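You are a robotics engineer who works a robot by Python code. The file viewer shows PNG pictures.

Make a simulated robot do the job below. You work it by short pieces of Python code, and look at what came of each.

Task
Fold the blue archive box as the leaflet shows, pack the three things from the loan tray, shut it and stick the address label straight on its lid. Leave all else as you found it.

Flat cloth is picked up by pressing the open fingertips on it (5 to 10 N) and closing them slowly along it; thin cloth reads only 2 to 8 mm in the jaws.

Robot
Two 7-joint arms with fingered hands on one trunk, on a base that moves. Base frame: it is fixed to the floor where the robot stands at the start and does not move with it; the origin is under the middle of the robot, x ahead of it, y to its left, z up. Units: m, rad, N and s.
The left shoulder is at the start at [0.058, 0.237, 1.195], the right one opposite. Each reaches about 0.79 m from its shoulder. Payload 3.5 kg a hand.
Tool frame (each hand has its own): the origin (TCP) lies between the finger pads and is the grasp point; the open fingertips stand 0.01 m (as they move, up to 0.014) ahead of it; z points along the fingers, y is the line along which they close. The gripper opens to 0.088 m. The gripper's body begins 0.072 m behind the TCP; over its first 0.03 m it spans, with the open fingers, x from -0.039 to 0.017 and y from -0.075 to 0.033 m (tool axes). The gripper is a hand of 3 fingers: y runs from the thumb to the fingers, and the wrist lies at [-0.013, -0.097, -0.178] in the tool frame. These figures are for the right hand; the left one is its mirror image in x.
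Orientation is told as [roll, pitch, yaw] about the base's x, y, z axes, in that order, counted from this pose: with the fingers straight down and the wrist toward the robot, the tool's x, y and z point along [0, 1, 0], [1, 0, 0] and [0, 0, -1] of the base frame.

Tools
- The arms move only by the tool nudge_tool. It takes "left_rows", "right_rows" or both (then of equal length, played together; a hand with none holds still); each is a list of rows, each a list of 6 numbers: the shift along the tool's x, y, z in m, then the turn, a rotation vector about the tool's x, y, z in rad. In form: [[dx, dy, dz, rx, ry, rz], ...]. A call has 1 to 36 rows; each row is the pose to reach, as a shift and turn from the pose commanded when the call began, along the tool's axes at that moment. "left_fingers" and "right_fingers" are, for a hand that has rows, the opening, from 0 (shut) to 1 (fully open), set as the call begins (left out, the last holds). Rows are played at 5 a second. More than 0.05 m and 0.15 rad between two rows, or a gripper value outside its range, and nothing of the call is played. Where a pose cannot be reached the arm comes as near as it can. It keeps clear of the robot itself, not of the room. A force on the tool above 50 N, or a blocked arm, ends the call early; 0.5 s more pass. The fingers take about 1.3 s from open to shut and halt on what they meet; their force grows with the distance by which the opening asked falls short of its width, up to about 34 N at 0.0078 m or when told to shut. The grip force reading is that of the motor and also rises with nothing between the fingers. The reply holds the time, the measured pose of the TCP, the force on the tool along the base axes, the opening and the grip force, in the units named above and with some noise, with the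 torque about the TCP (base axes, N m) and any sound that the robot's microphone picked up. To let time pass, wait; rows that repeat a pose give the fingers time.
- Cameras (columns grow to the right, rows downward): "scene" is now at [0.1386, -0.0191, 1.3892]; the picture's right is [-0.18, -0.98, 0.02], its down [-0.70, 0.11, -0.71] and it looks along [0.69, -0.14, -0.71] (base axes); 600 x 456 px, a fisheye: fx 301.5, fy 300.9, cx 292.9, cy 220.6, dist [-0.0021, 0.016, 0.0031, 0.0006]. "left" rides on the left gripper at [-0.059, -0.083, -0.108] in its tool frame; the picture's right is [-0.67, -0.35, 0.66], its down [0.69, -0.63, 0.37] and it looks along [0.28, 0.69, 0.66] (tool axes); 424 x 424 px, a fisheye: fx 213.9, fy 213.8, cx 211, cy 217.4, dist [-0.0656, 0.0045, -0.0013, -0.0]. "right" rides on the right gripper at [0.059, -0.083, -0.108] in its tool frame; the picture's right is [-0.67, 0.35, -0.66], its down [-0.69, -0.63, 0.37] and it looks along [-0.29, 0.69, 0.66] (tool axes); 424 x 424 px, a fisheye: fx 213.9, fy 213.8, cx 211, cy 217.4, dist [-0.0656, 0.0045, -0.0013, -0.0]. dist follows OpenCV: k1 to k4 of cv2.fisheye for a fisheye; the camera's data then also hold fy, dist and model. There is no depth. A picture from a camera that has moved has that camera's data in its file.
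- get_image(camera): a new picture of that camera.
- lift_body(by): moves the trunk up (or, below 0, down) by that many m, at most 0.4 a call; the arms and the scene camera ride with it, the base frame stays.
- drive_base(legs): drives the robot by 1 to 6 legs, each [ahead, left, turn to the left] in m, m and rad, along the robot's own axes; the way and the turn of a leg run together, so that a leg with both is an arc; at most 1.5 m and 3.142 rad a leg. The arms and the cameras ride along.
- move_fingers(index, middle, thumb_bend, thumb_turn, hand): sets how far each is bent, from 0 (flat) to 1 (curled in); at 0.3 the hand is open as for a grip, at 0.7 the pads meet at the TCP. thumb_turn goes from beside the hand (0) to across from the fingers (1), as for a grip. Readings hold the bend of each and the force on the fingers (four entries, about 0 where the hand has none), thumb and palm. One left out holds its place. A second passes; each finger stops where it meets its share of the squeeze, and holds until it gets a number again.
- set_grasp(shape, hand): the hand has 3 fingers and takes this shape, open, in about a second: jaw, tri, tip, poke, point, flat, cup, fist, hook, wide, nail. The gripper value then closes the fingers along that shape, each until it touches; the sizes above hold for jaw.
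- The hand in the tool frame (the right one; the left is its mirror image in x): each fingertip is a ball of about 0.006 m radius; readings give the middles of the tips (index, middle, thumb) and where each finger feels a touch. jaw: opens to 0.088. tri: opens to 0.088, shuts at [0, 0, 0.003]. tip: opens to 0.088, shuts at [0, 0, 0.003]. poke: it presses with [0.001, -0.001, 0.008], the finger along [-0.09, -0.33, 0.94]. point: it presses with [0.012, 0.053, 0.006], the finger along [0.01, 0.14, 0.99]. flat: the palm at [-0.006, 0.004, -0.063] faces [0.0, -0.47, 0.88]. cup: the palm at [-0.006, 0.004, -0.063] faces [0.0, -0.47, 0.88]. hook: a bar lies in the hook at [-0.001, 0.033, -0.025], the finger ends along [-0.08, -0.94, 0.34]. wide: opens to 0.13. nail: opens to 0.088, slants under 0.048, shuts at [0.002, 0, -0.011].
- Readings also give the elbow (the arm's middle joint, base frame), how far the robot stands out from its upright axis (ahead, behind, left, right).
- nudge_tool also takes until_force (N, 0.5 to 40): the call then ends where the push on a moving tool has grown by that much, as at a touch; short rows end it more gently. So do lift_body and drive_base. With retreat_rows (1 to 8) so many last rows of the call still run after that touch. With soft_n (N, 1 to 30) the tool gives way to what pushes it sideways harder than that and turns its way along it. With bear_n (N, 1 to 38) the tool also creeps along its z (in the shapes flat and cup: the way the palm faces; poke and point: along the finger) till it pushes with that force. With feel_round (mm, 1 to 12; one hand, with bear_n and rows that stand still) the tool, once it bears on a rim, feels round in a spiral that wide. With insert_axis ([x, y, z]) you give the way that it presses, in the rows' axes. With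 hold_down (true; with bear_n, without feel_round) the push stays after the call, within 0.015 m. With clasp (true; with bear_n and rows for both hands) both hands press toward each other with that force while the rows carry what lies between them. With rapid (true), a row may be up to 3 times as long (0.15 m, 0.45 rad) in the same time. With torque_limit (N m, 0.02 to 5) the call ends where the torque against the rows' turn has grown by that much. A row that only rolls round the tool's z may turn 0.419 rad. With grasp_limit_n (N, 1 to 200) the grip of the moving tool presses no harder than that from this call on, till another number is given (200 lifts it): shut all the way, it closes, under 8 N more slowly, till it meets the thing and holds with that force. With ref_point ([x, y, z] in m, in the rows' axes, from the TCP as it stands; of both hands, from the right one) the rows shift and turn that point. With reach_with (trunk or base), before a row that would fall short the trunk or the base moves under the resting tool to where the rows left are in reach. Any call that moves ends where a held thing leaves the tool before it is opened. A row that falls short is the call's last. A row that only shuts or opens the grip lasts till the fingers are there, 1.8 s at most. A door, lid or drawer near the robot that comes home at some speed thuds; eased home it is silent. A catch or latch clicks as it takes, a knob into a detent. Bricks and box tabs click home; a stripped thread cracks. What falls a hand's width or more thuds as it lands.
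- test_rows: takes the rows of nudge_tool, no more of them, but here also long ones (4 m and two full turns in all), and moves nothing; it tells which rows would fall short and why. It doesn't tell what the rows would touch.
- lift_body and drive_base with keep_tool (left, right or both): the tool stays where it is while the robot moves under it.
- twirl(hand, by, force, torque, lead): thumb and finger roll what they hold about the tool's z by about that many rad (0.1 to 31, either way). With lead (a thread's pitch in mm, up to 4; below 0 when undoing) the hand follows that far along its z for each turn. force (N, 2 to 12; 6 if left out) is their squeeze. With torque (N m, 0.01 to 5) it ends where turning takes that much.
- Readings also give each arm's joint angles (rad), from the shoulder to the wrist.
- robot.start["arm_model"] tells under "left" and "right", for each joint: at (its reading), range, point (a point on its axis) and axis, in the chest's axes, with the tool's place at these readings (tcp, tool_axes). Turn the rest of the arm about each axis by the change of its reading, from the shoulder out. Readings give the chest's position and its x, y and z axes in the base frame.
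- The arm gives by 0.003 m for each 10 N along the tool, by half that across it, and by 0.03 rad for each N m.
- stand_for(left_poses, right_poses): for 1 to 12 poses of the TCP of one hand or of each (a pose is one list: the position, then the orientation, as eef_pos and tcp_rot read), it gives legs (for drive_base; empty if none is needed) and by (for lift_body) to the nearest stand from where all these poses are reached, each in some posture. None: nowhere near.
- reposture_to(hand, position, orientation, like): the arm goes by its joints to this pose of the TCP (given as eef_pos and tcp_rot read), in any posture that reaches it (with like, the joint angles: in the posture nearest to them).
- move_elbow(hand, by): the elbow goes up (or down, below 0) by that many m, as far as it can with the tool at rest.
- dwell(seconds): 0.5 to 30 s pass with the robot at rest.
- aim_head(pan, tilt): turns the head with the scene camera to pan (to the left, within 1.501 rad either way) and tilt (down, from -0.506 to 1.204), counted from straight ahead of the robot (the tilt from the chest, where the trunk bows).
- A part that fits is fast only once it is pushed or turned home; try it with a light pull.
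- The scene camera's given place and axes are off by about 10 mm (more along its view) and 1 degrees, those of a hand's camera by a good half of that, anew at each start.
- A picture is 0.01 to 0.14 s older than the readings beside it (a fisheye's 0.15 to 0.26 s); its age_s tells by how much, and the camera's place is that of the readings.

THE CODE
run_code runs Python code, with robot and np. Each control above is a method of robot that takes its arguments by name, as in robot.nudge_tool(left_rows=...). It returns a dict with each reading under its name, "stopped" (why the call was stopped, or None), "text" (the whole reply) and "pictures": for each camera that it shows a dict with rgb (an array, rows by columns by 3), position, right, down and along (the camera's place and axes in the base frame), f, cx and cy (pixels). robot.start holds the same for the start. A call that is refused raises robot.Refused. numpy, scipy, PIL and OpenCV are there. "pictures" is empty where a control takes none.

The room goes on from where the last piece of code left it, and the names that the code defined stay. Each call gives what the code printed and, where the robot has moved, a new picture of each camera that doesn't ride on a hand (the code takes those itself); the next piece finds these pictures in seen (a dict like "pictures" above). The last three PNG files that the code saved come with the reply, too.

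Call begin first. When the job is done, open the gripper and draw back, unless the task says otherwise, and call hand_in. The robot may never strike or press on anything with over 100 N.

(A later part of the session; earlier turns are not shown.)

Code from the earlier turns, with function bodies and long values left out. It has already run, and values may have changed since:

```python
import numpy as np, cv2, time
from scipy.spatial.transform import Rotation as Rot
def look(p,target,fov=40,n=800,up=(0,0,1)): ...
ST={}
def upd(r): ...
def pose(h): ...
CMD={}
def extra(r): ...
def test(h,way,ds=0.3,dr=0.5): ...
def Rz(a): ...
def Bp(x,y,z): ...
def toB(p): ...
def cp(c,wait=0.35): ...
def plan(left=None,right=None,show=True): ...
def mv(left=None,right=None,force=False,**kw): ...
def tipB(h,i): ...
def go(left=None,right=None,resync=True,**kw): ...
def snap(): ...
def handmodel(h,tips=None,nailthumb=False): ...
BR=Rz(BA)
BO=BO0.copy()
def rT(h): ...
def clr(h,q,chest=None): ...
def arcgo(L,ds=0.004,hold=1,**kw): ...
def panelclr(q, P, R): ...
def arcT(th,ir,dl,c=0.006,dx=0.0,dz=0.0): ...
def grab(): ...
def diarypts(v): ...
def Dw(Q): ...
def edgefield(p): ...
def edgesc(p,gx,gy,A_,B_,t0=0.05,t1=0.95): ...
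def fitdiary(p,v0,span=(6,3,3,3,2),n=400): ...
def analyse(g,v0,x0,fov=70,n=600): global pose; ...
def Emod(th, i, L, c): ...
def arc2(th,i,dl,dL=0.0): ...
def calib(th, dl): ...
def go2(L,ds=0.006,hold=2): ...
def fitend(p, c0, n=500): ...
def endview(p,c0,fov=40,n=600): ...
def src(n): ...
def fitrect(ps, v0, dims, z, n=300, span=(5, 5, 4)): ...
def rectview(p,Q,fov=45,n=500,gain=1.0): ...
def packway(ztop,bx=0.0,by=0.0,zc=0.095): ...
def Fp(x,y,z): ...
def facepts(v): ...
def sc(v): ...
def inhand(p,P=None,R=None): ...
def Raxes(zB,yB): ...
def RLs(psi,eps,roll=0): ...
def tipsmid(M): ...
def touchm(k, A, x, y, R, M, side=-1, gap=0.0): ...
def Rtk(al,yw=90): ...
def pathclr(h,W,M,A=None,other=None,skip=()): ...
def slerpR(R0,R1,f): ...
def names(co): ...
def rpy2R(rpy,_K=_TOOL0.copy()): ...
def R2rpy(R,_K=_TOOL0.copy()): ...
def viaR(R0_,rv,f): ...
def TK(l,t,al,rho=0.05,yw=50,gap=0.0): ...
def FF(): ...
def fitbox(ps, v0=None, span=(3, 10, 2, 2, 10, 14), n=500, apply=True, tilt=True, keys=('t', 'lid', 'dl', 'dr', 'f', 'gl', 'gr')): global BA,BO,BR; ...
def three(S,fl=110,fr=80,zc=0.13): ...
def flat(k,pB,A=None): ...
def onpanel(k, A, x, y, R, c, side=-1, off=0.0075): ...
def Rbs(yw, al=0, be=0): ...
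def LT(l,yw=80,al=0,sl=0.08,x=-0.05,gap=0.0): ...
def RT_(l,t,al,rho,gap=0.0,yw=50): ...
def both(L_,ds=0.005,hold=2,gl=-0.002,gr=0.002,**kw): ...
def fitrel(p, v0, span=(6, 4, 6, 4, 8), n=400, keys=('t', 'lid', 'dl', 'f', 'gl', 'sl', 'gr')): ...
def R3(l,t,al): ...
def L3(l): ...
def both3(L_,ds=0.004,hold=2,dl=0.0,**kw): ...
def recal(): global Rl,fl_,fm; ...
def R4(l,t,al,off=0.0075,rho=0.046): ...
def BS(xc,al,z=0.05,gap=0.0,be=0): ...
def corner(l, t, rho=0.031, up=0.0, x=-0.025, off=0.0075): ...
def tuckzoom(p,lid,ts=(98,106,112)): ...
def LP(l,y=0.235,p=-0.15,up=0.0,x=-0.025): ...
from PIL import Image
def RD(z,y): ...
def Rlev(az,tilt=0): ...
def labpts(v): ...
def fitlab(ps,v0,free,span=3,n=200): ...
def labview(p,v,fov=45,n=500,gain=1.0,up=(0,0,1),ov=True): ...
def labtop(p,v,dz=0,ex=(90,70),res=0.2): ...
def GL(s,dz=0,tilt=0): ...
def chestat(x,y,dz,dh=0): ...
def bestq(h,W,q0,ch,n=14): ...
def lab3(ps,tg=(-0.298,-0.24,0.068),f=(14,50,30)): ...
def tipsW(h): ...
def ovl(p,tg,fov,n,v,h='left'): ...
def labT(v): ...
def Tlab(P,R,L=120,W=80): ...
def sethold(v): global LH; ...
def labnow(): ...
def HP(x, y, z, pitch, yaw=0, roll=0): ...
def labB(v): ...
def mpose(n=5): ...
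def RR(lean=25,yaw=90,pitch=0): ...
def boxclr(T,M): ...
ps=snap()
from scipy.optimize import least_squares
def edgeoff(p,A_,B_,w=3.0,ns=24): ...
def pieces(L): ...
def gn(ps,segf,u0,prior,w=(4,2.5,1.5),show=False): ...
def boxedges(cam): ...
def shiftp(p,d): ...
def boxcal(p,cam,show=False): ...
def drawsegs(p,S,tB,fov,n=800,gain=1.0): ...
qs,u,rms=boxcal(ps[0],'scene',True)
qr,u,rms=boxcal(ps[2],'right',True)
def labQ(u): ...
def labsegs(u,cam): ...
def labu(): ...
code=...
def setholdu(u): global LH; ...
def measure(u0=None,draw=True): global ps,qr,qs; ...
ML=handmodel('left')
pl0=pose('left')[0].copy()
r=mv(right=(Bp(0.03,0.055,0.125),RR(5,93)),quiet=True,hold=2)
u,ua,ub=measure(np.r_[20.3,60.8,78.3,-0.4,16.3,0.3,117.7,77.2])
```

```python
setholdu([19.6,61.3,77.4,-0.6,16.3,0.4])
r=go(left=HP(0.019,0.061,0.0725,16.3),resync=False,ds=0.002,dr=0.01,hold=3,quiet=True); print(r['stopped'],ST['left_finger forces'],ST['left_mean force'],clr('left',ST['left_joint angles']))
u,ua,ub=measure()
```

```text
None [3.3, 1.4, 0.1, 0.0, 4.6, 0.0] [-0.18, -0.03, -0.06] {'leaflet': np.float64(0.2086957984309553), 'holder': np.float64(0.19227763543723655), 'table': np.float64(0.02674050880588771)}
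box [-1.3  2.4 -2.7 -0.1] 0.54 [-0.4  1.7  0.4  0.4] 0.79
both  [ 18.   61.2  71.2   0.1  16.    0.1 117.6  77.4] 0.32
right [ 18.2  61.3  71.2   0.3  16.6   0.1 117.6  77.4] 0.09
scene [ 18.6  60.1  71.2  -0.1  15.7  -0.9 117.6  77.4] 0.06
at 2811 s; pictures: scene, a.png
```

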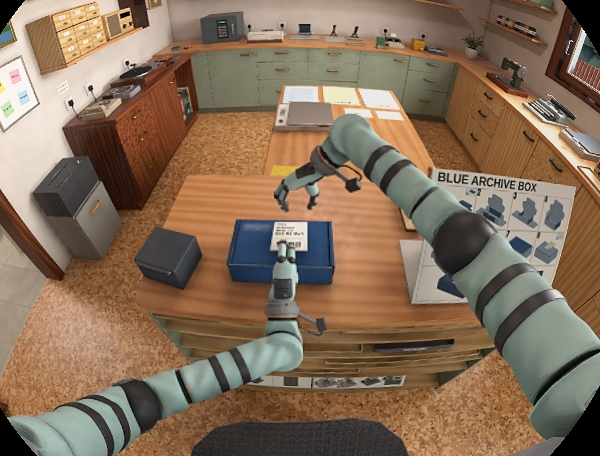

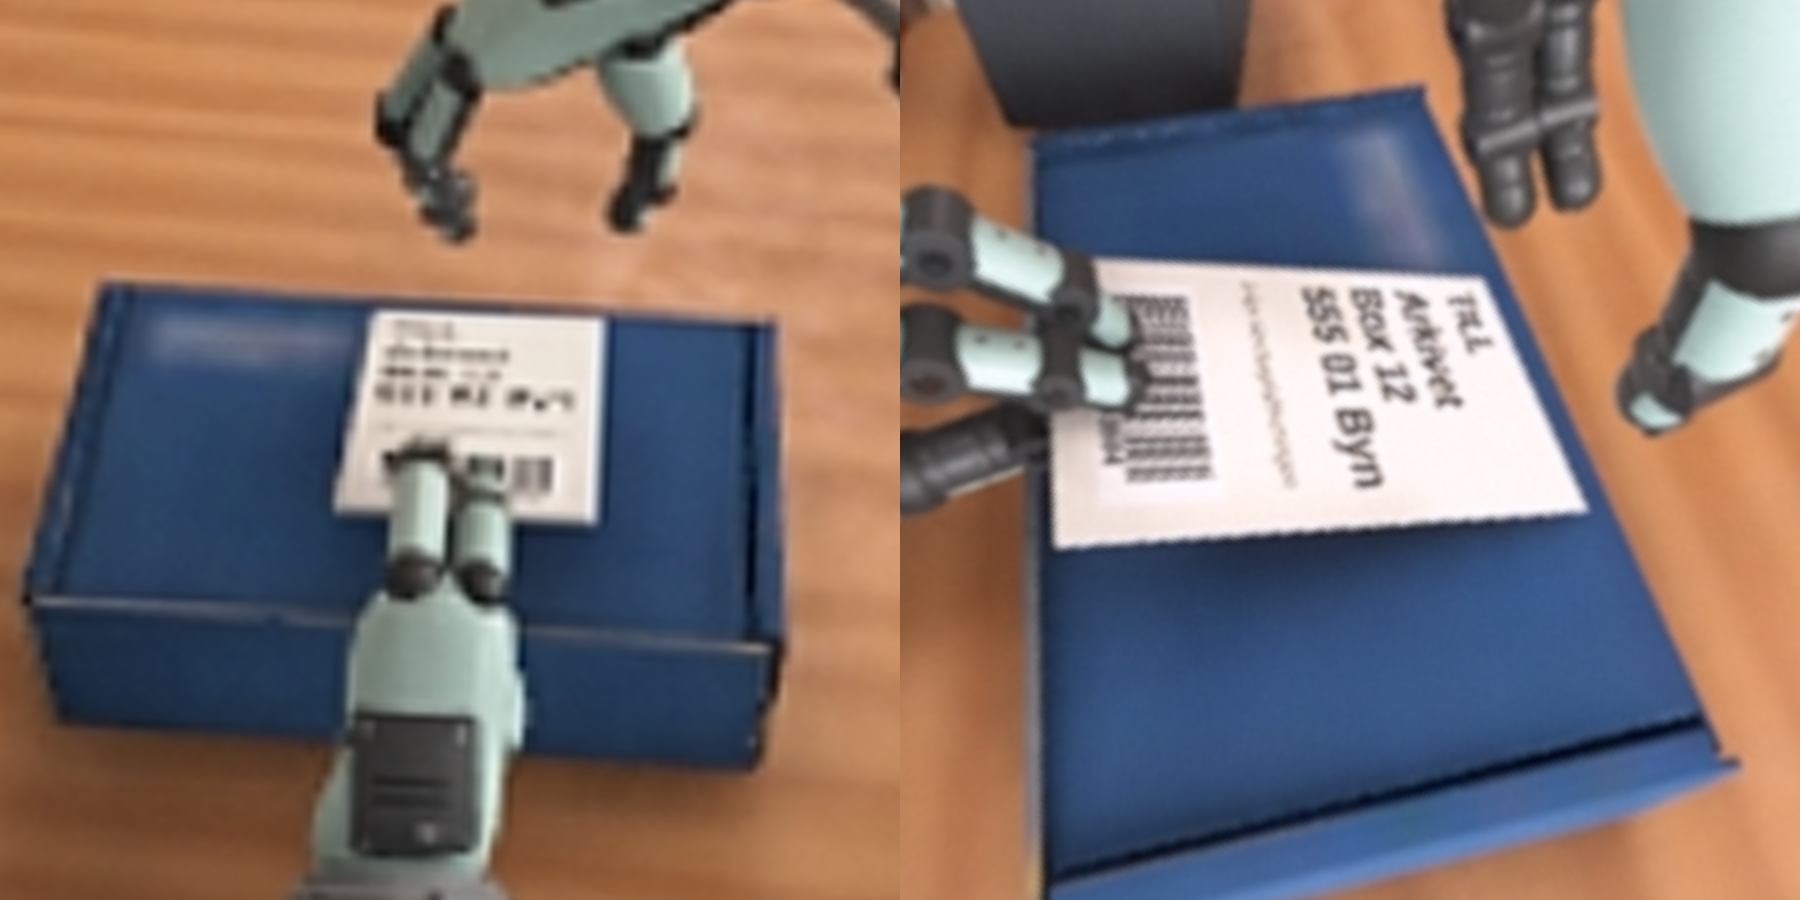

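```python
setholdu([18.3,61.1,71.2,0.1,16.2,0.0])
r=go(left=HP(0.019,0.061,0.0685,16.2),resync=False,ds=0.001,dr=0.01,hold=3,quiet=True); print(r['stopped'],ST['left_finger forces'],ST['left_mean force'],extra(r))
u,ua,ub=measure(np.r_[19,61,70,0,16,0,117.6,77.3])
```

```text
None [3.4, 1.5, 0.0, 0.0, 4.8, 0.0] [0.05, -0.13, 0.09] left joints allow a turn about the tool's z of: [2.443, -1.222]
box [-1.2  2.3 -2.6 -0. ] 0.54 [-0.4  1.7  0.4  0.4] 0.79
both  [ 18.   62.3  70.9   0.3  14.8   0.3 117.5  77.4] 0.34
right [ 18.1  62.4  71.    0.5  15.3   0.2 117.5  77.4] 0.09
scene [ 18.5  60.5  70.9   0.1  15.   -1.3 117.5  77.4] 0.07
at 2812 s; pictures: scene, a.png
```

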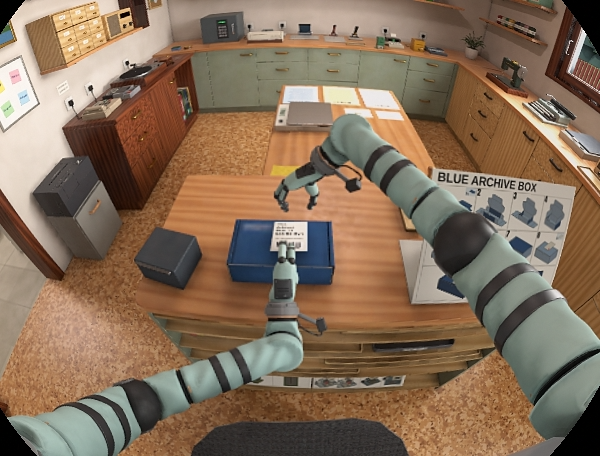

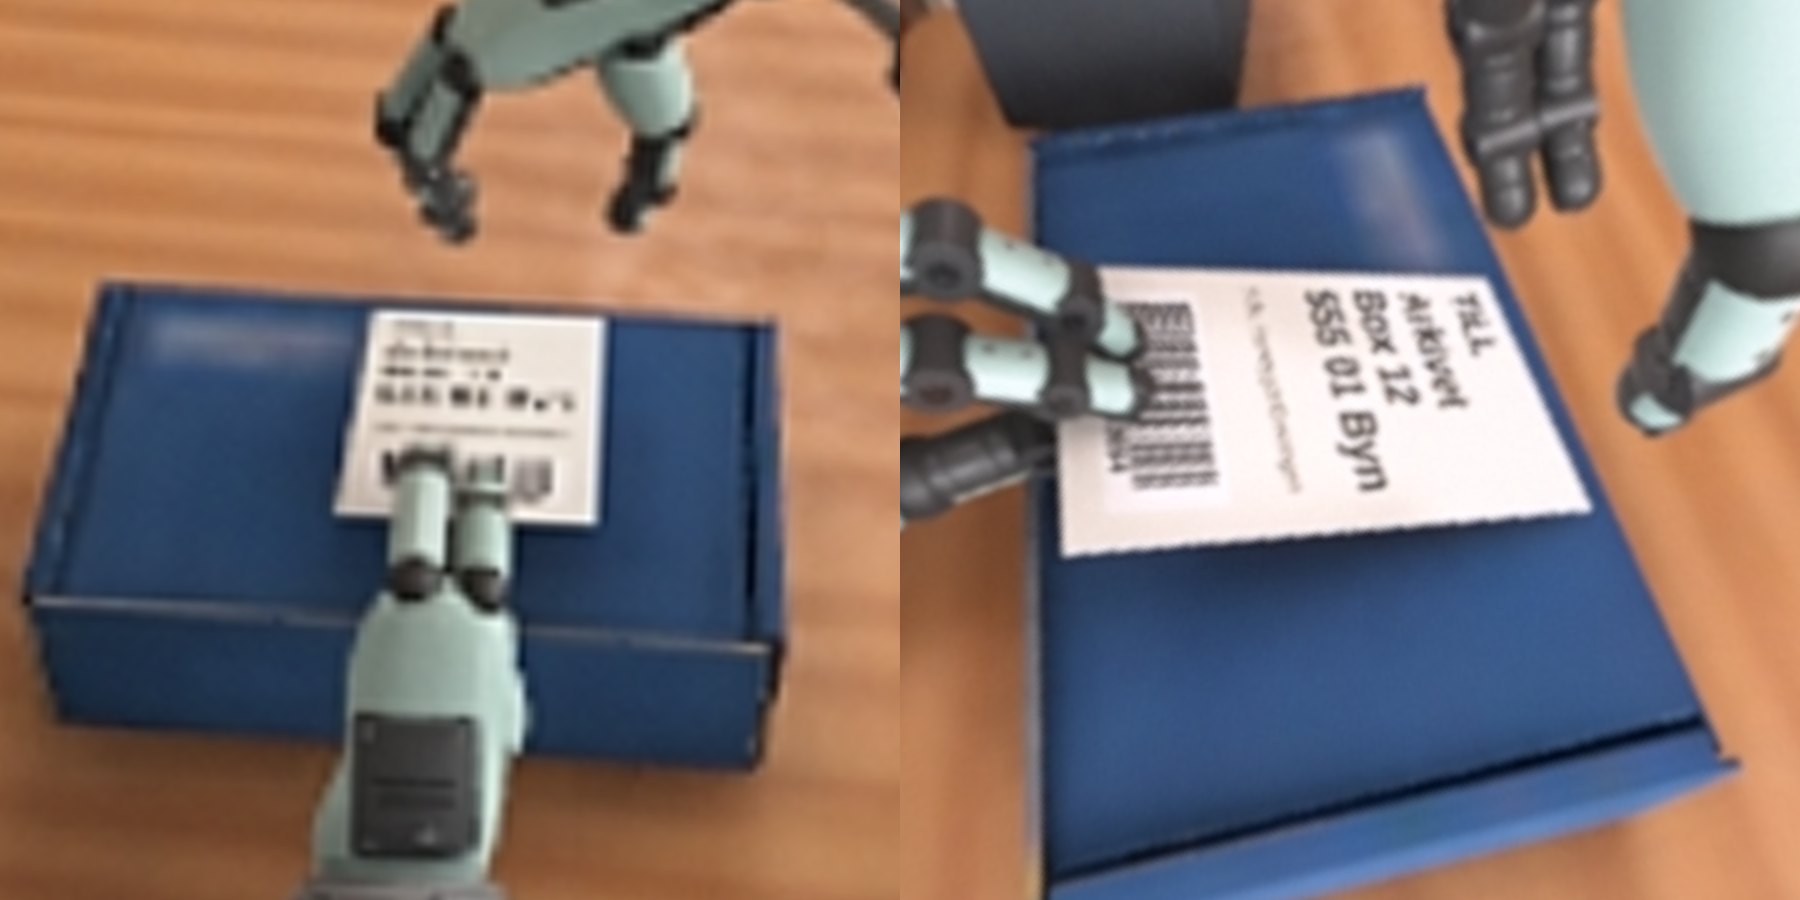

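```python
tp=np.array([[0.0047,0.0262,0.003],[-0.0093,0.026,0.003],[0.001,-0.0267,0.003]]); print(ST['right_fingertips'])
def solveRR(lean):
    f=lambda v:(BR.T@RR(lean,v[0],v[1])@(tp[0]-tp[2]))[1:]*1000
    s=least_squares(f,[90,0]); return RR(lean,*s.x),s.x
RP_,vv=solveRR(12); print(vv)
def PR(x,y,z,R=None):
    R=RP_ if R is None else R; return (Bp(x,y,z)-R@((tp[0]+tp[2])/2),R)
r=mv(right=PR(0.018,0.0565,0.092),quiet=True,hold=2); print(r['stopped'],[tipB('right',i).round(4) for i in range(3)])
u,ua,ub=measure(np.r_[18.1,62.3,71,0.3,15,0.2,117.6,77.3])
```

```text
[[0.0053, 0.0247, 0.0029], [-0.009, 0.0256, 0.0031], [-0.001, -0.0265, 0.0029]]
[85.9095 -0.8518]
None [array([-0.007 ,  0.0552,  0.0912]), array([-0.007 ,  0.0692,  0.0939]), array([0.0445, 0.058 , 0.0916])]
box [-1.3  2.3 -2.7 -0.1] 0.52 [-6.1 -0.4 -1.4 -0. ] 0.1
both  [ 20.2  63.5  70.9  -0.8  13.6  -3.3 118.   77. ] 0.45
right [ 19.8  64.   70.6  -2.1  12.3  -3.7 118.   77. ] 0.11
scene [ 18.9  60.8  70.9   0.8  15.   -0.9 118.   77. ] 0.14
at 2814 s; pictures: scene, a.png
```

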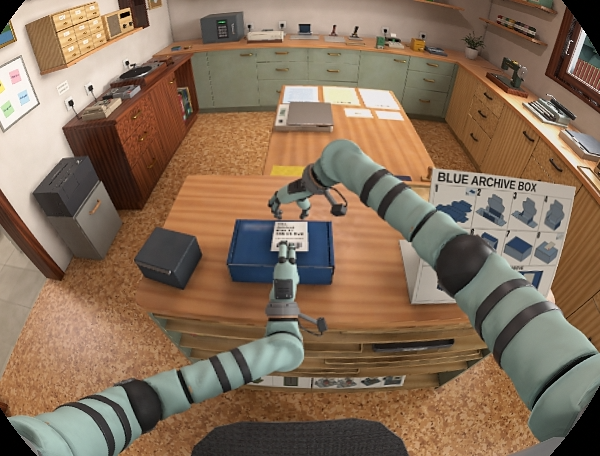

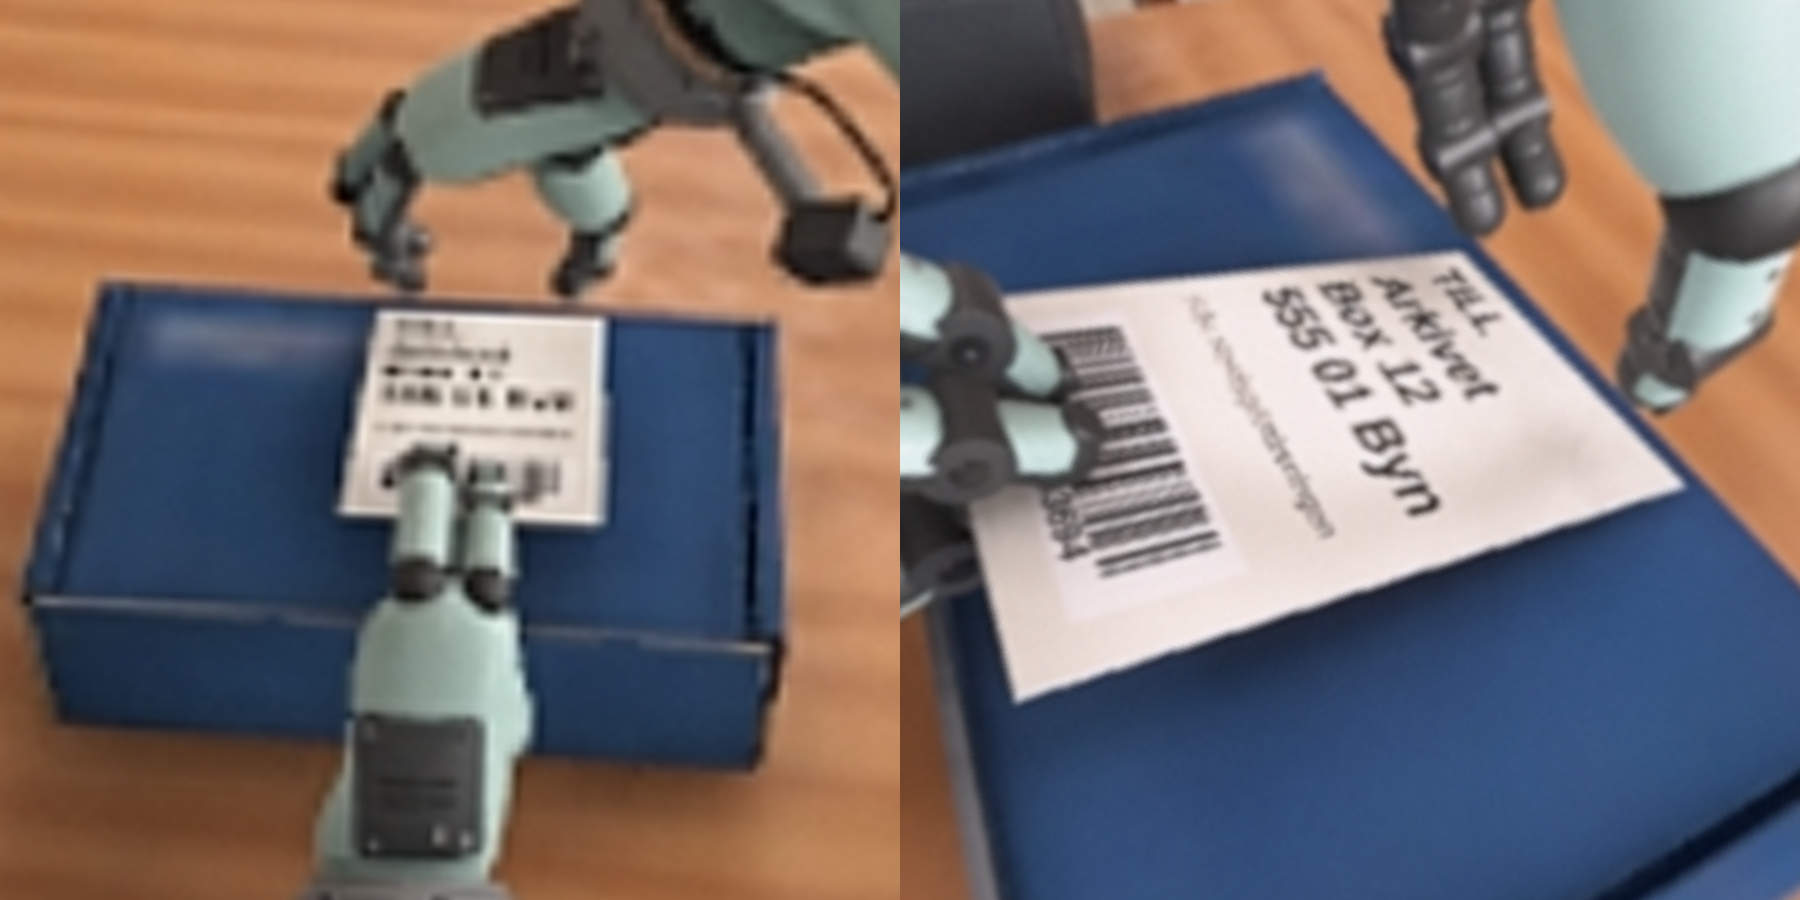

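```python
print(toB(pose('left')[0]),toB(CMD['left'][0]))
r=go(right=PR(0.018,0.0555,0.0825),resync=False,ds=0.004,quiet=True,hold=2); print(r['stopped'],[tipB('right',i).round(4) for i in range(3)],ST['right_finger forces'])
print(toB(pose('left')[0]))
def labsegs2(u):
    Q=labQ(u); return pieces([(Q[0],Q[1],[(0.04,0.25),(0.25,0.5),(0.5,0.75),(0.75,0.92)]),(Q[2],Q[3],[(0.1,0.3),(0.3,0.5),(0.5,0.75),(0.75,0.96)]),(Q[3],Q[0],[(0.04,0.18),(0.76,0.95)])])
def scenefit(u0,n=3,pri=[10,10,0.05,5,0.3,0.05,0.01,0.01]):
    out=[]
    for i in range(n):
        p=cp('scene',0.3); q,a,_=boxcal(p,'scene'); u,rms=gn([q],lambda u:[labsegs2(u)],np.array(u0,float),pri,w=(2.5,1.5)); out.append(np.r_[u[:6],a,rms])
    print(np.array(out).round(2)); return q,np.mean(out,0)
q,m=scenefit([18.1,61,71,0.3,15,0,117.6,77.3])
pr2=cp('right',0)
Image.fromarray(np.hstack([look(q,Bp(0.01,0,0.07),24,900),look(pr2,Bp(0.02,0.045,0.075),45,900)])).save('a.png')
```

```text
[ 0.0169 -0.0397  0.0954] [ 0.0161 -0.0415  0.0958]
None [array([-0.0065,  0.0525,  0.082 ]), array([-0.0065,  0.0666,  0.0847]), array([0.045 , 0.0555, 0.0824])] [0.0, 0.1, 0.0, 0.1, 0.0, 0.0]
[ 0.0169 -0.0397  0.0954]
[[18.78 60.29 71.    1.01 15.03 -0.   -1.14  2.35 -2.79 -0.07  0.17]
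 [18.71 60.42 71.    1.07 15.03 -0.   -1.14  2.27 -2.79 -0.06  0.17]
 [18.71 60.42 71.    1.07 15.03 -0.   -1.14  2.28 -2.8  -0.06  0.17]]
at 2815 s; pictures: scene, a.png
```

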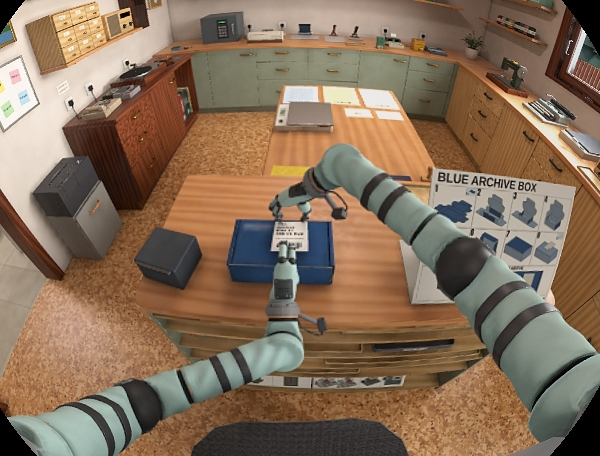

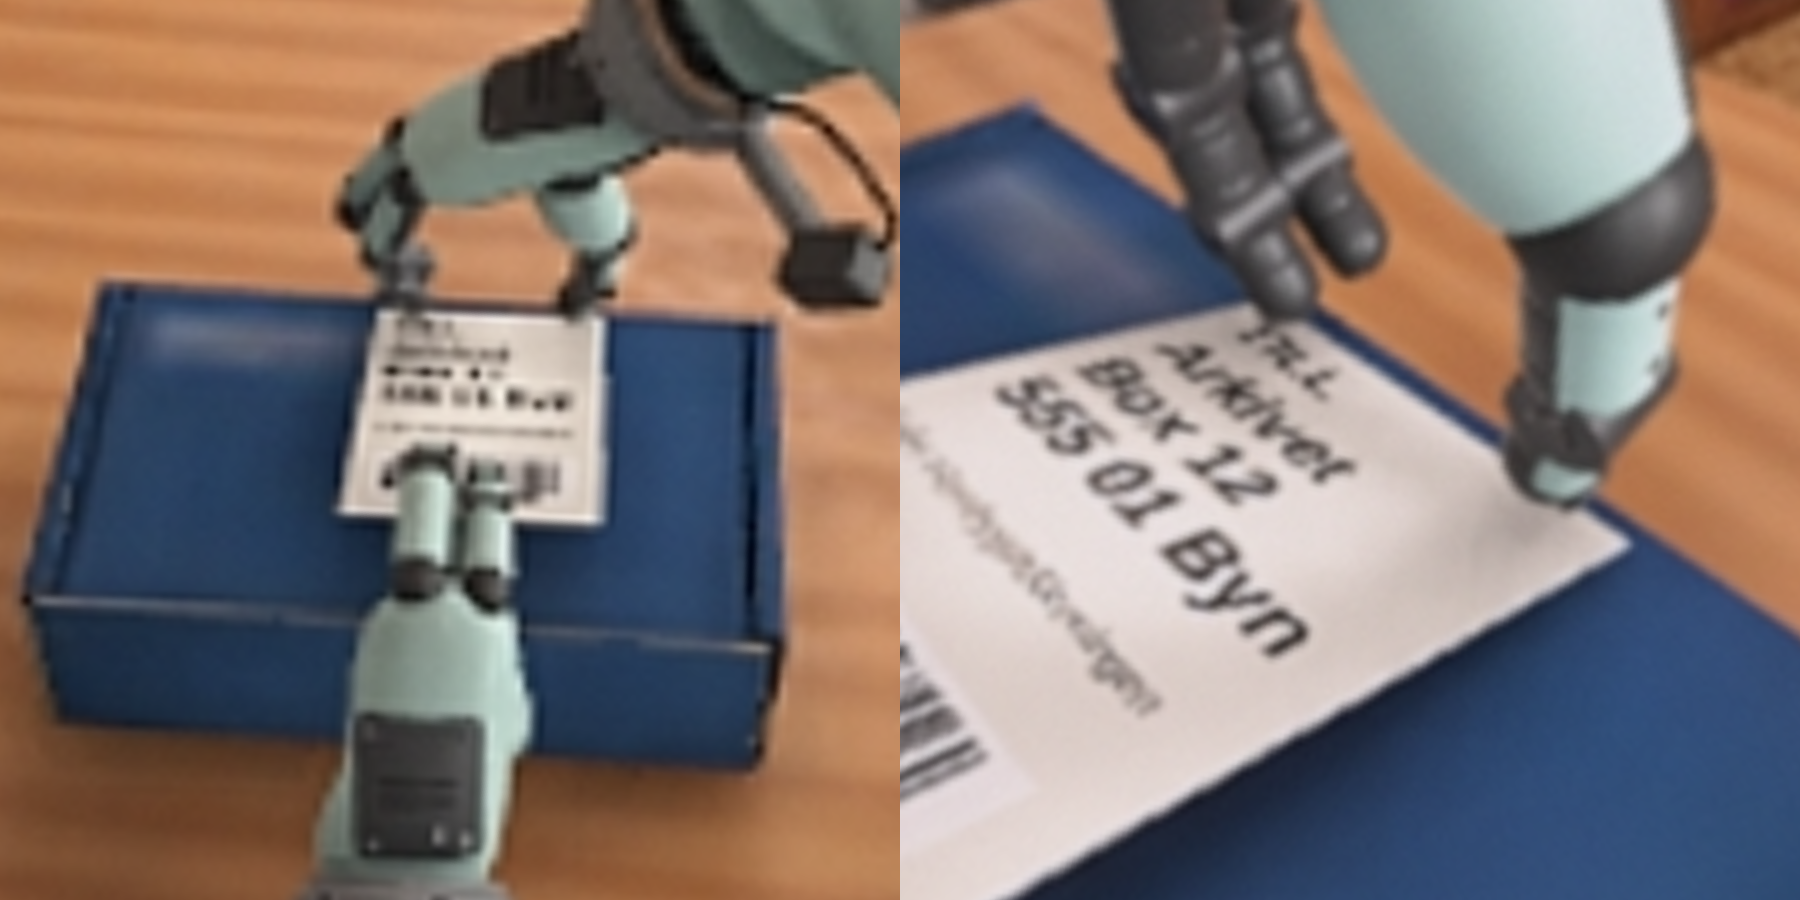

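```python
r=go(left=HP(0.019,0.061,0.0685,16.2,yaw=-1.1),resync=False,ds=0.001,dr=0.007,hold=3,quiet=True); print(r['stopped'],ST['left_finger forces'],toB(pose('left')[0]))
q,m=scenefit([18.1,61,71,0.3,15,0,117.6,77.3],2)
pr2=cp('right',0)
Image.fromarray(np.hstack([look(q,Bp(0.01,0,0.07),24,900),look(pr2,Bp(0.02,0.045,0.075),45,900)])).save('a.png')
```

```text
None [3.4, 1.5, 0.1, 0.0, 4.8, 0.1] [ 0.0139 -0.0413  0.0954]
[[19.23 58.87 71.   -0.94 15.02  0.   -1.23  2.21 -2.75 -0.09  0.09]
 [19.31 58.73 71.   -1.05 15.02  0.   -1.23  2.34 -2.78 -0.03  0.09]]
at 2816 s; pictures: scene, a.png
```

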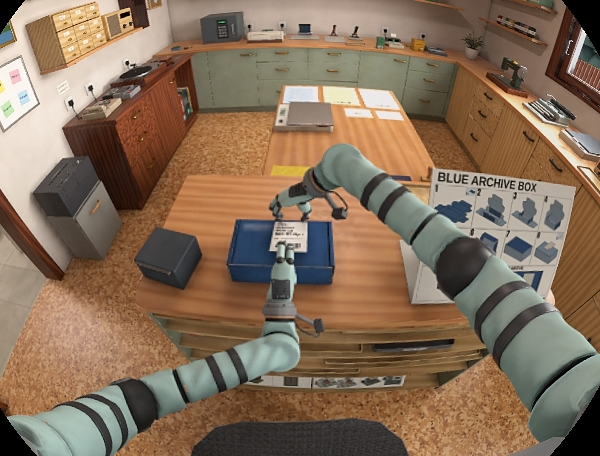

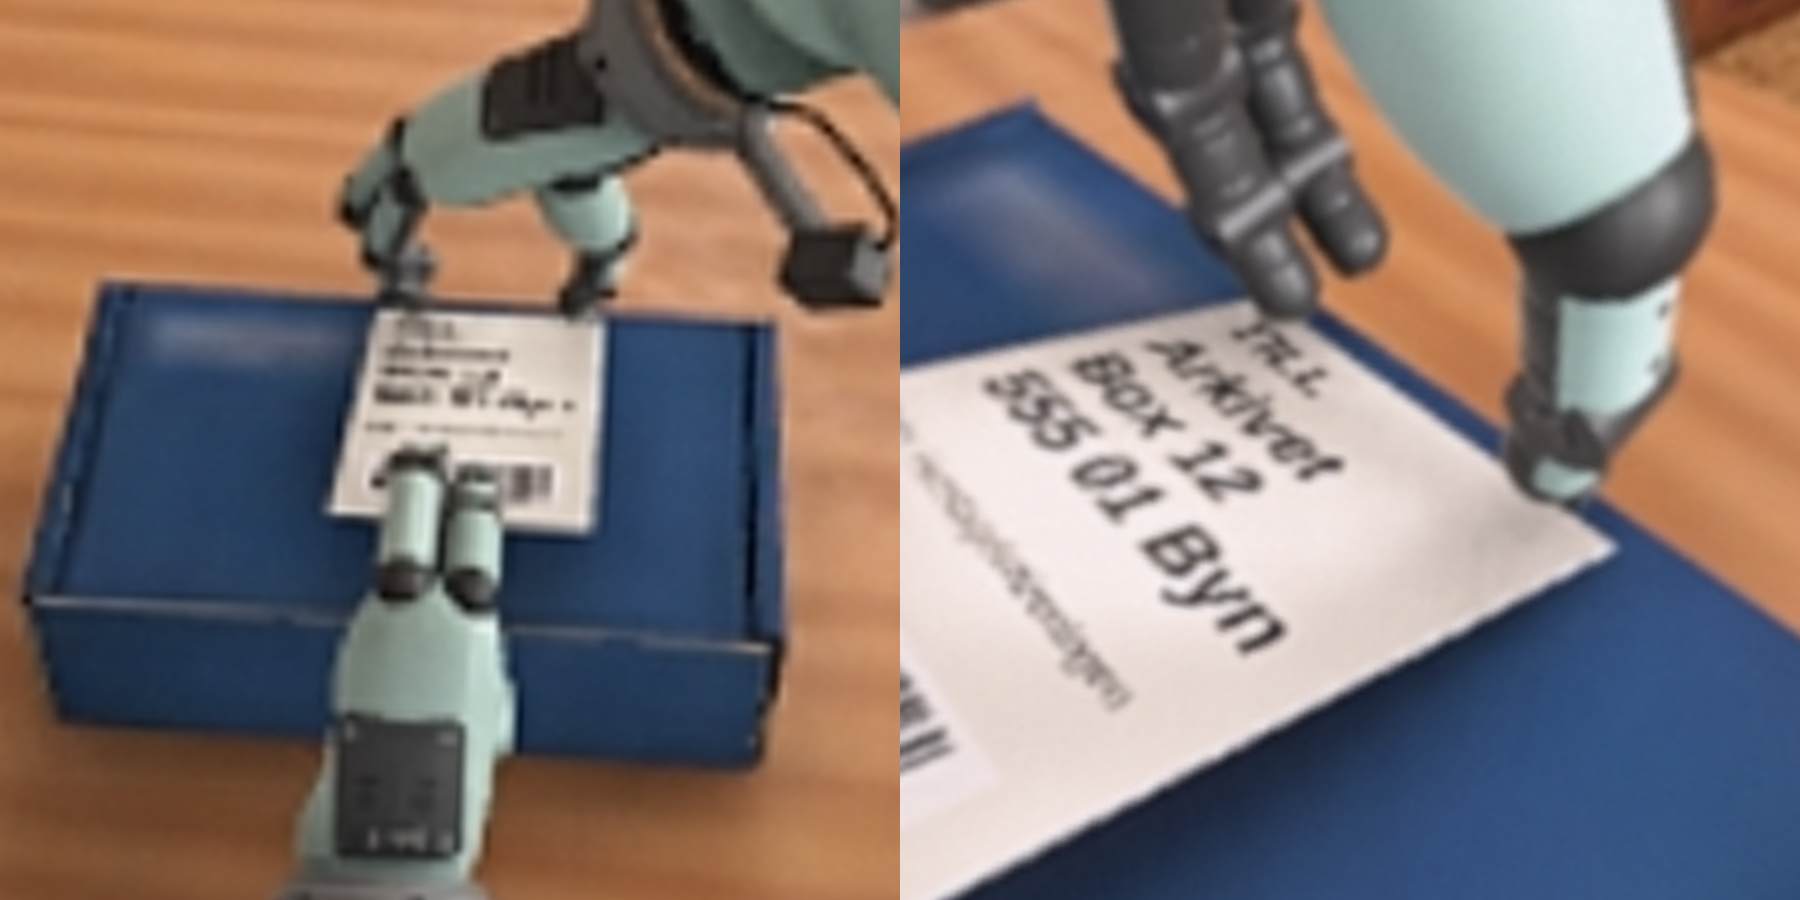

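```python
r=go(left=HP(0.019,0.0615,0.0685,16.2,yaw=-0.45),resync=False,ds=0.001,dr=0.007,hold=3,quiet=True); print(r['stopped'],ST['left_finger forces'],toB(pose('left')[0]))
q,m=scenefit([18.8,60,71,0,15,0,117.6,77.3],2)
```

```text
None [3.5, 1.5, 0.0, 0.0, 4.9, 0.0] [ 0.0152 -0.0405  0.0967]
[[19.14 60.13 71.   -0.07 14.98 -0.   -1.41  2.36 -2.78 -0.03  0.19]
 [19.25 60.16 71.   -0.14 14.98 -0.   -1.43  2.31 -2.67  0.03  0.17]]
at 2817 s; pictures: scene
```

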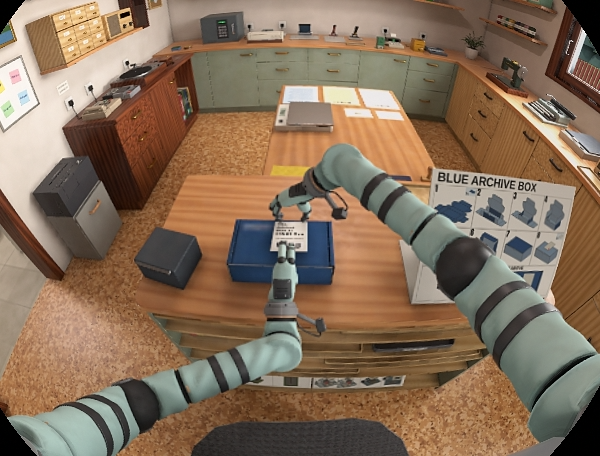

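```python
for z in (0.0805,0.079,0.078,0.077,0.076,0.075):
    r=go(right=PR(0.018,0.0575,z),resync=False,ds=0.001,quiet=True,hold=2); ff=ST['right_finger forces']
    print(z,[tipB('right',i).round(4).tolist() for i in (0,2)],ff,ST['right_mean force'],ST['left_finger forces'][:5],extra(r)[:80])
    if ff[0]+ff[1]+ff[4]>2.5: break
q,m=scenefit([18.8,60,71,0,15,0,117.6,77.3],1)
pr2=cp('right',0)
Image.fromarray(np.hstack([look(q,Bp(0.01,0,0.07),24,900),look(pr2,Bp(0.02,0.01,0.075),75,900)])).save('a.png')
```

```text
0.0805 [[-0.0066, 0.0559, 0.0802], [0.0449, 0.0589, 0.0806]] [0.1, 0.0, 0.1, 0.0, 0.1, 0.0] [0.06, 0.17, -0.12] [3.4, 1.4, 0.0, 0.0, 5.0] right joints allow a turn about the tool's z of: [2.443, -0.175]
0.079 [[-0.0064, 0.0563, 0.0791], [0.0451, 0.0593, 0.0795]] [0.1, 0.0, 0.0, 0.0, 0.0, 0.0] [0.05, -0.32, 0.11] [3.5, 1.5, 0.0, 0.1, 4.9] right joints allow a turn about the tool's z of: [2.443, -0.175]
0.078 [[-0.0058, 0.0561, 0.0775], [0.0457, 0.059, 0.0779]] [1.7, 0.1, 0.0, 0.0, 0.0, 0.0] [0.0, -0.11, 1.9] [3.1, 1.7, 0.1, 0.1, 5.0] right joints allow a turn about the tool's z of: [2.443, -0.175]
0.077 [[-0.0071, 0.0566, 0.0767], [0.0458, 0.0592, 0.0777]] [1.8, 0.0, 0.0, 0.1, 0.0, 0.0] [0.39, 0.3, 1.5] [3.1, 1.8, 0.0, 0.1, 5.0] right joints allow a turn about the tool's z of: [2.443, -0.175]
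0.076 [[-0.0072, 0.0563, 0.0767], [0.0465, 0.0579, 0.0768]] [4.5, 0.0, 0.1, 0.0, 0.0, 0.0] [-0.09, 1.25, 3.77] [2.9, 1.8, 0.0, 0.0, 5.0] right joints allow a turn about the tool's z of: [2.443, -0.175]
[[19.52 59.56 71.   -0.48 15.   -0.   -1.27  2.25 -2.69  0.03  0.1 ]]
at 2822 s; pictures: scene, a.png
```

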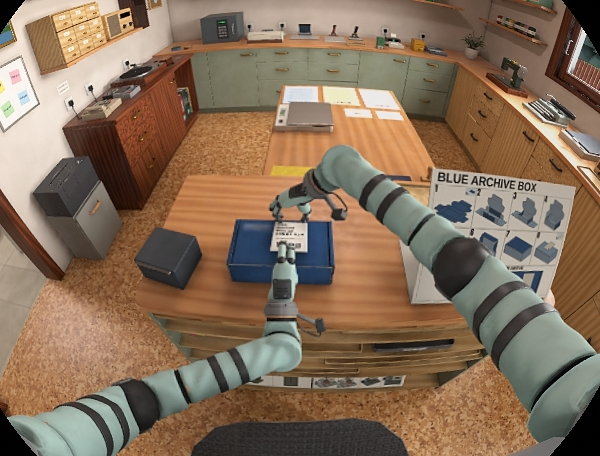

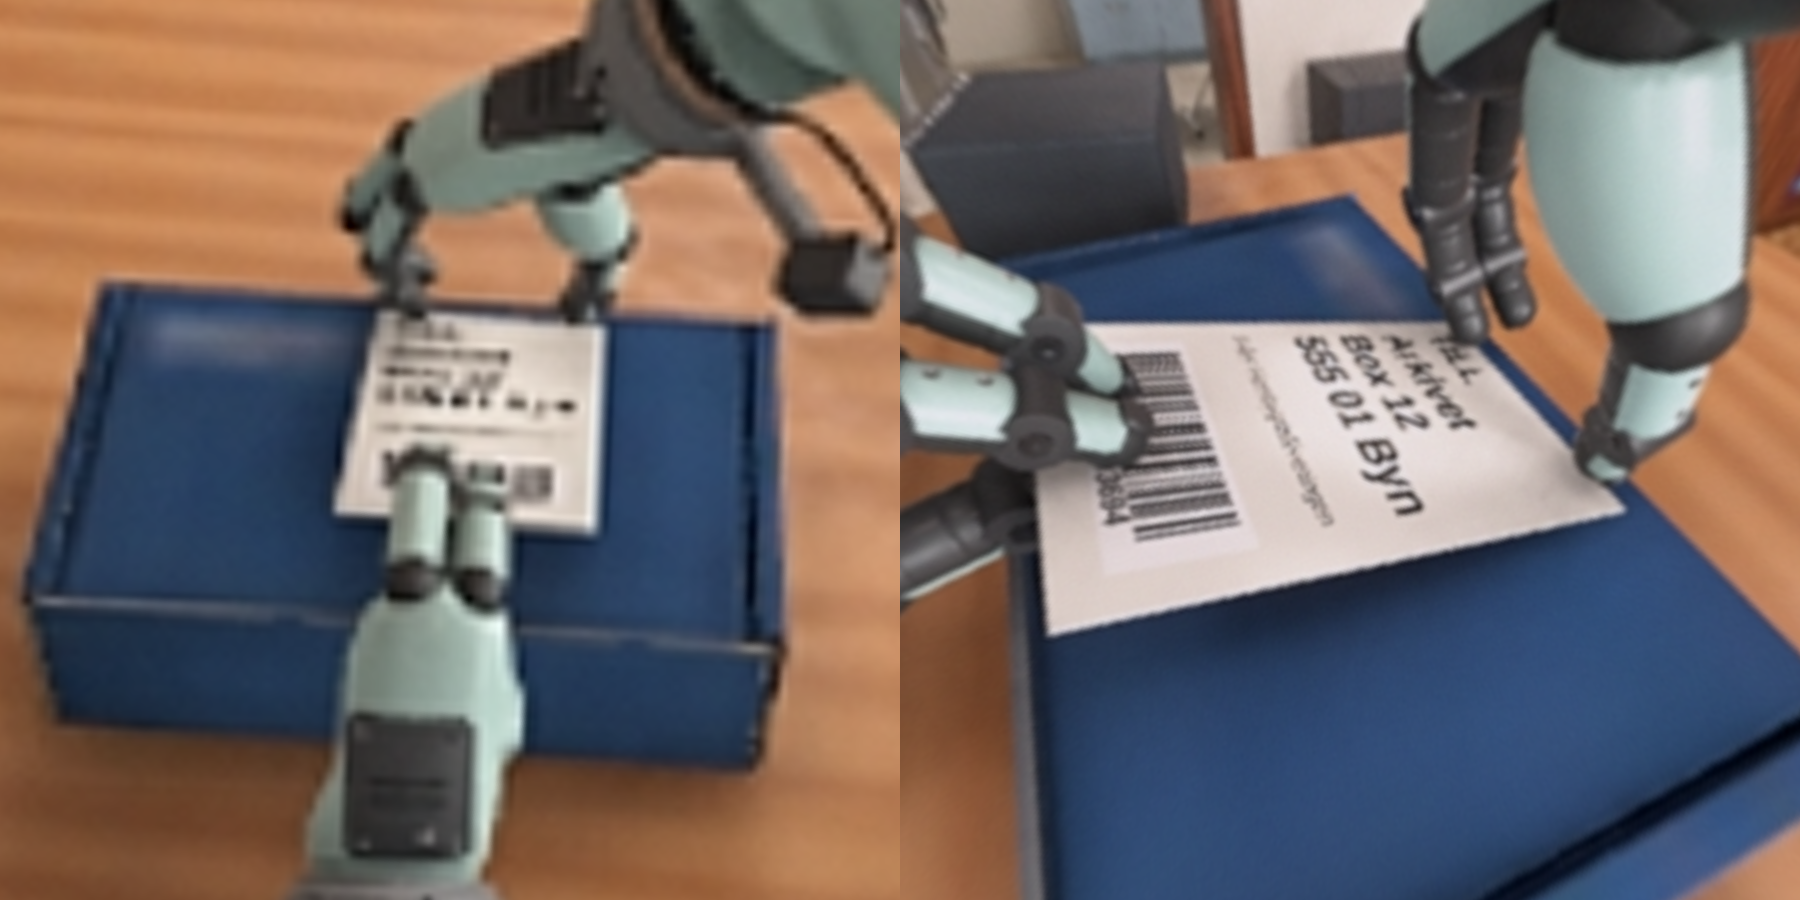

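```python
def aboutpt(T,pW,rvB):
    Rr_=Rot.from_rotvec(BR@np.radians(rvB)).as_matrix(); return (pW+Rr_@(T[0]-pW),Rr_@T[1])
T0=CMD['right']; pI=T0[0]+T0[1]@tp[0]
for k in (1,2,3,4):
    r=go(right=aboutpt(T0,pI,np.array([0,0.8*k,-min(k,2)*1.0])),resync=False,ds=0.001,dr=0.01,quiet=True,hold=2); ff=ST['right_finger forces']
    print(k,[tipB('right',i).round(4).tolist() for i in (0,2)],ff,ST['right_mean force'],ST['left_finger forces'][:5])
    if ff[4]>1.2: break
q,m=scenefit([18.8,60,71,0,15,0,117.6,77.3],1)
pr2=cp('right',0)
Image.fromarray(np.hstack([look(q,Bp(0.01,0,0.07),24,900),look(pr2,Bp(0.02,0.01,0.075),75,900)])).save('a.png')
```

```text
1 [[-0.0077, 0.0554, 0.0774], [0.0445, 0.0568, 0.0787]] [2.2, 0.0, 0.0, 0.0, 2.6, 0.0] [0.4, 1.35, 4.44] [3.0, 1.7, 0.1, 0.0, 5.1]
[[19.43 59.69 71.   -0.37 14.99 -0.   -1.29  2.24 -2.6   0.05  0.12]]
at 2823 s; pictures: scene, a.png
```

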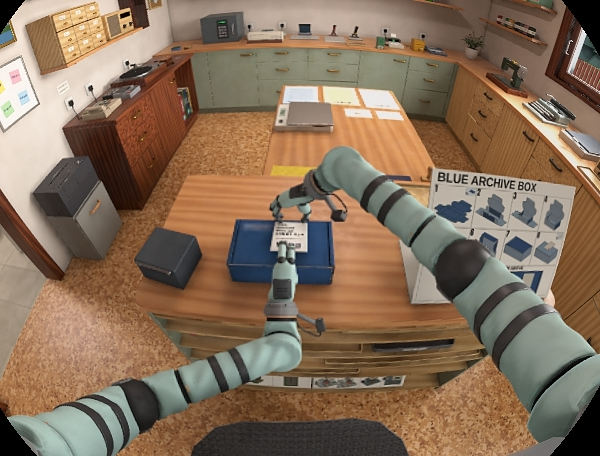

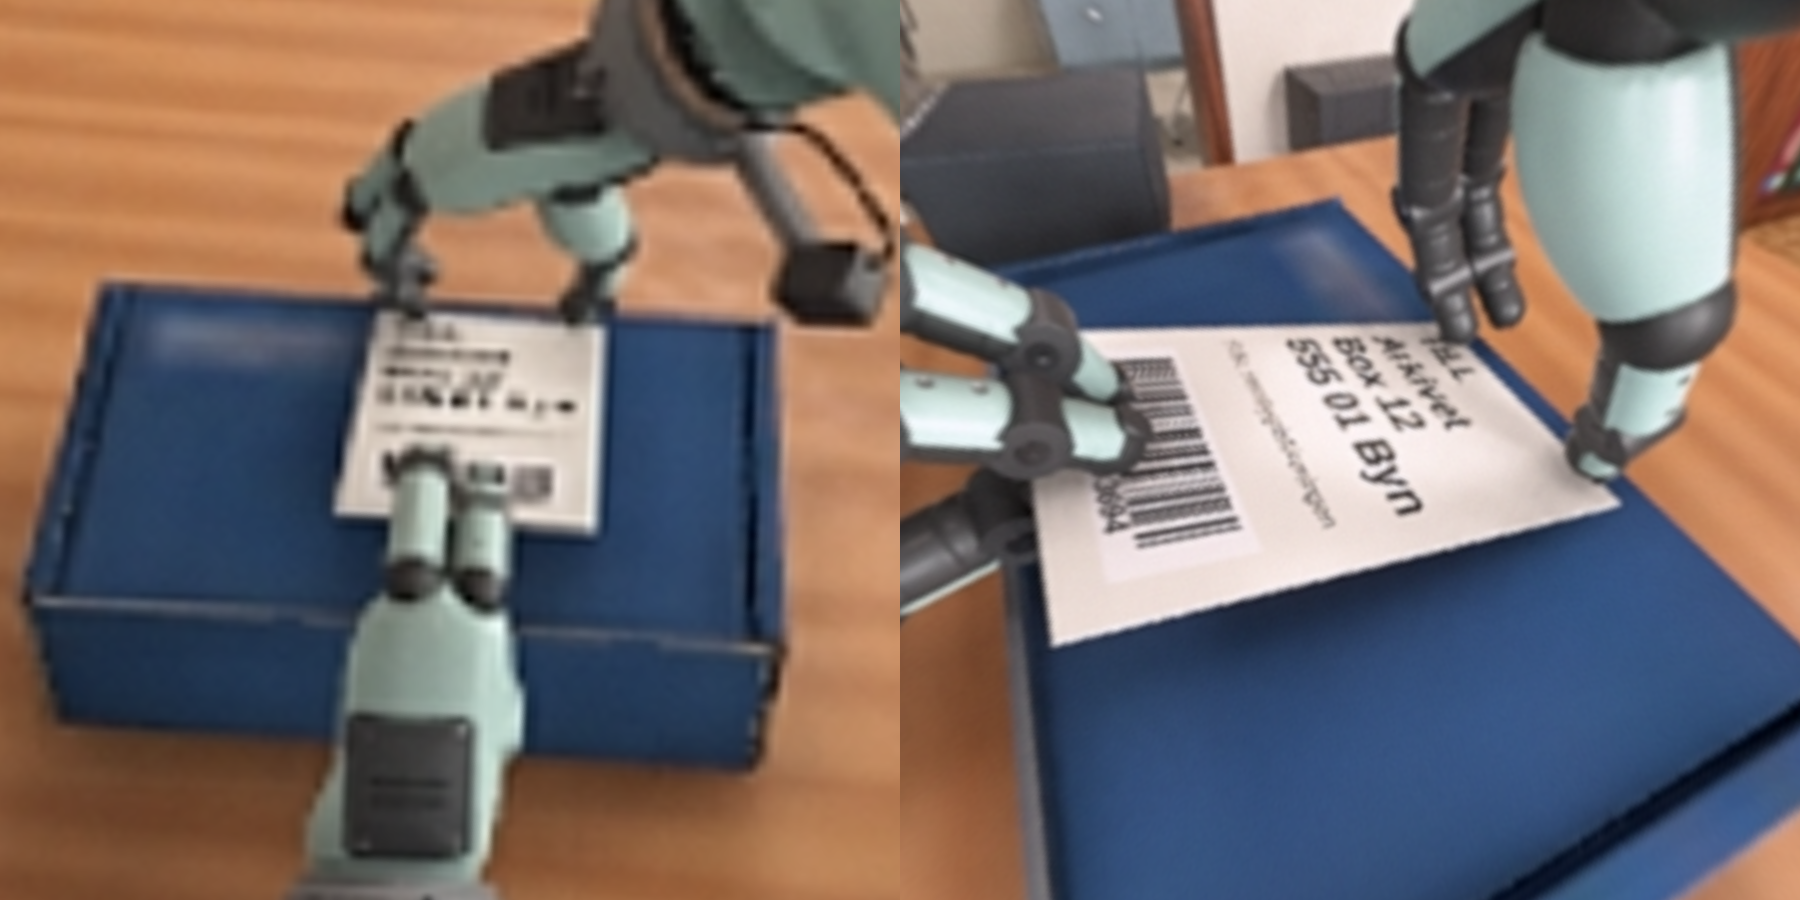

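```python
r=go(right=(None,None),resync=False,hold=6,bear_n=6,hold_down=True,quiet=True); print(r['stopped'],ST['right_finger forces'],ST['right_mean force'],extra(r)[:300])
print(ST['left_bend'])
r=upd(robot.move_fingers(index=0.55,middle=0.55,hand='left')); print(r['stopped'],ST['left_bend'],ST['left_fingertips'],ST['left_finger forces'],ST['right_finger forces'])
q,m=scenefit([18.8,60,71,0,15,0,117.6,77.3],1)
pr2=cp('right',0)
Image.fromarray(np.hstack([look(q,Bp(0.01,0,0.07),24,900),look(pr2,Bp(0.02,0.01,0.075),75,900)])).save('a.png')
```

```text
None [0.7, 0.1, 0.0, 0.0, 5.3, 0.0] [-0.07, 0.8, 6.2] right joints allow a turn about the tool's z of: [2.443, -0.349]
[0.7, 0.7, 0.7, 1.0]
None [0.66, 0.66, 0.7, 1.0] [[-0.0048, 0.0103, 0.0043], [0.0077, 0.011, 0.0027], [-0.0009, -0.0055, 0.0026]] [0.0, 0.0, 0.0, 0.1, 0.3, 0.0] [2.4, 0.1, 0.1, 0.1, 4.4, 0.0]
[[19.69 61.54 71.   -0.61 15.01  0.   -1.4   2.41 -2.78  0.06  0.09]]
at 2826 s; pictures: scene, a.png
```

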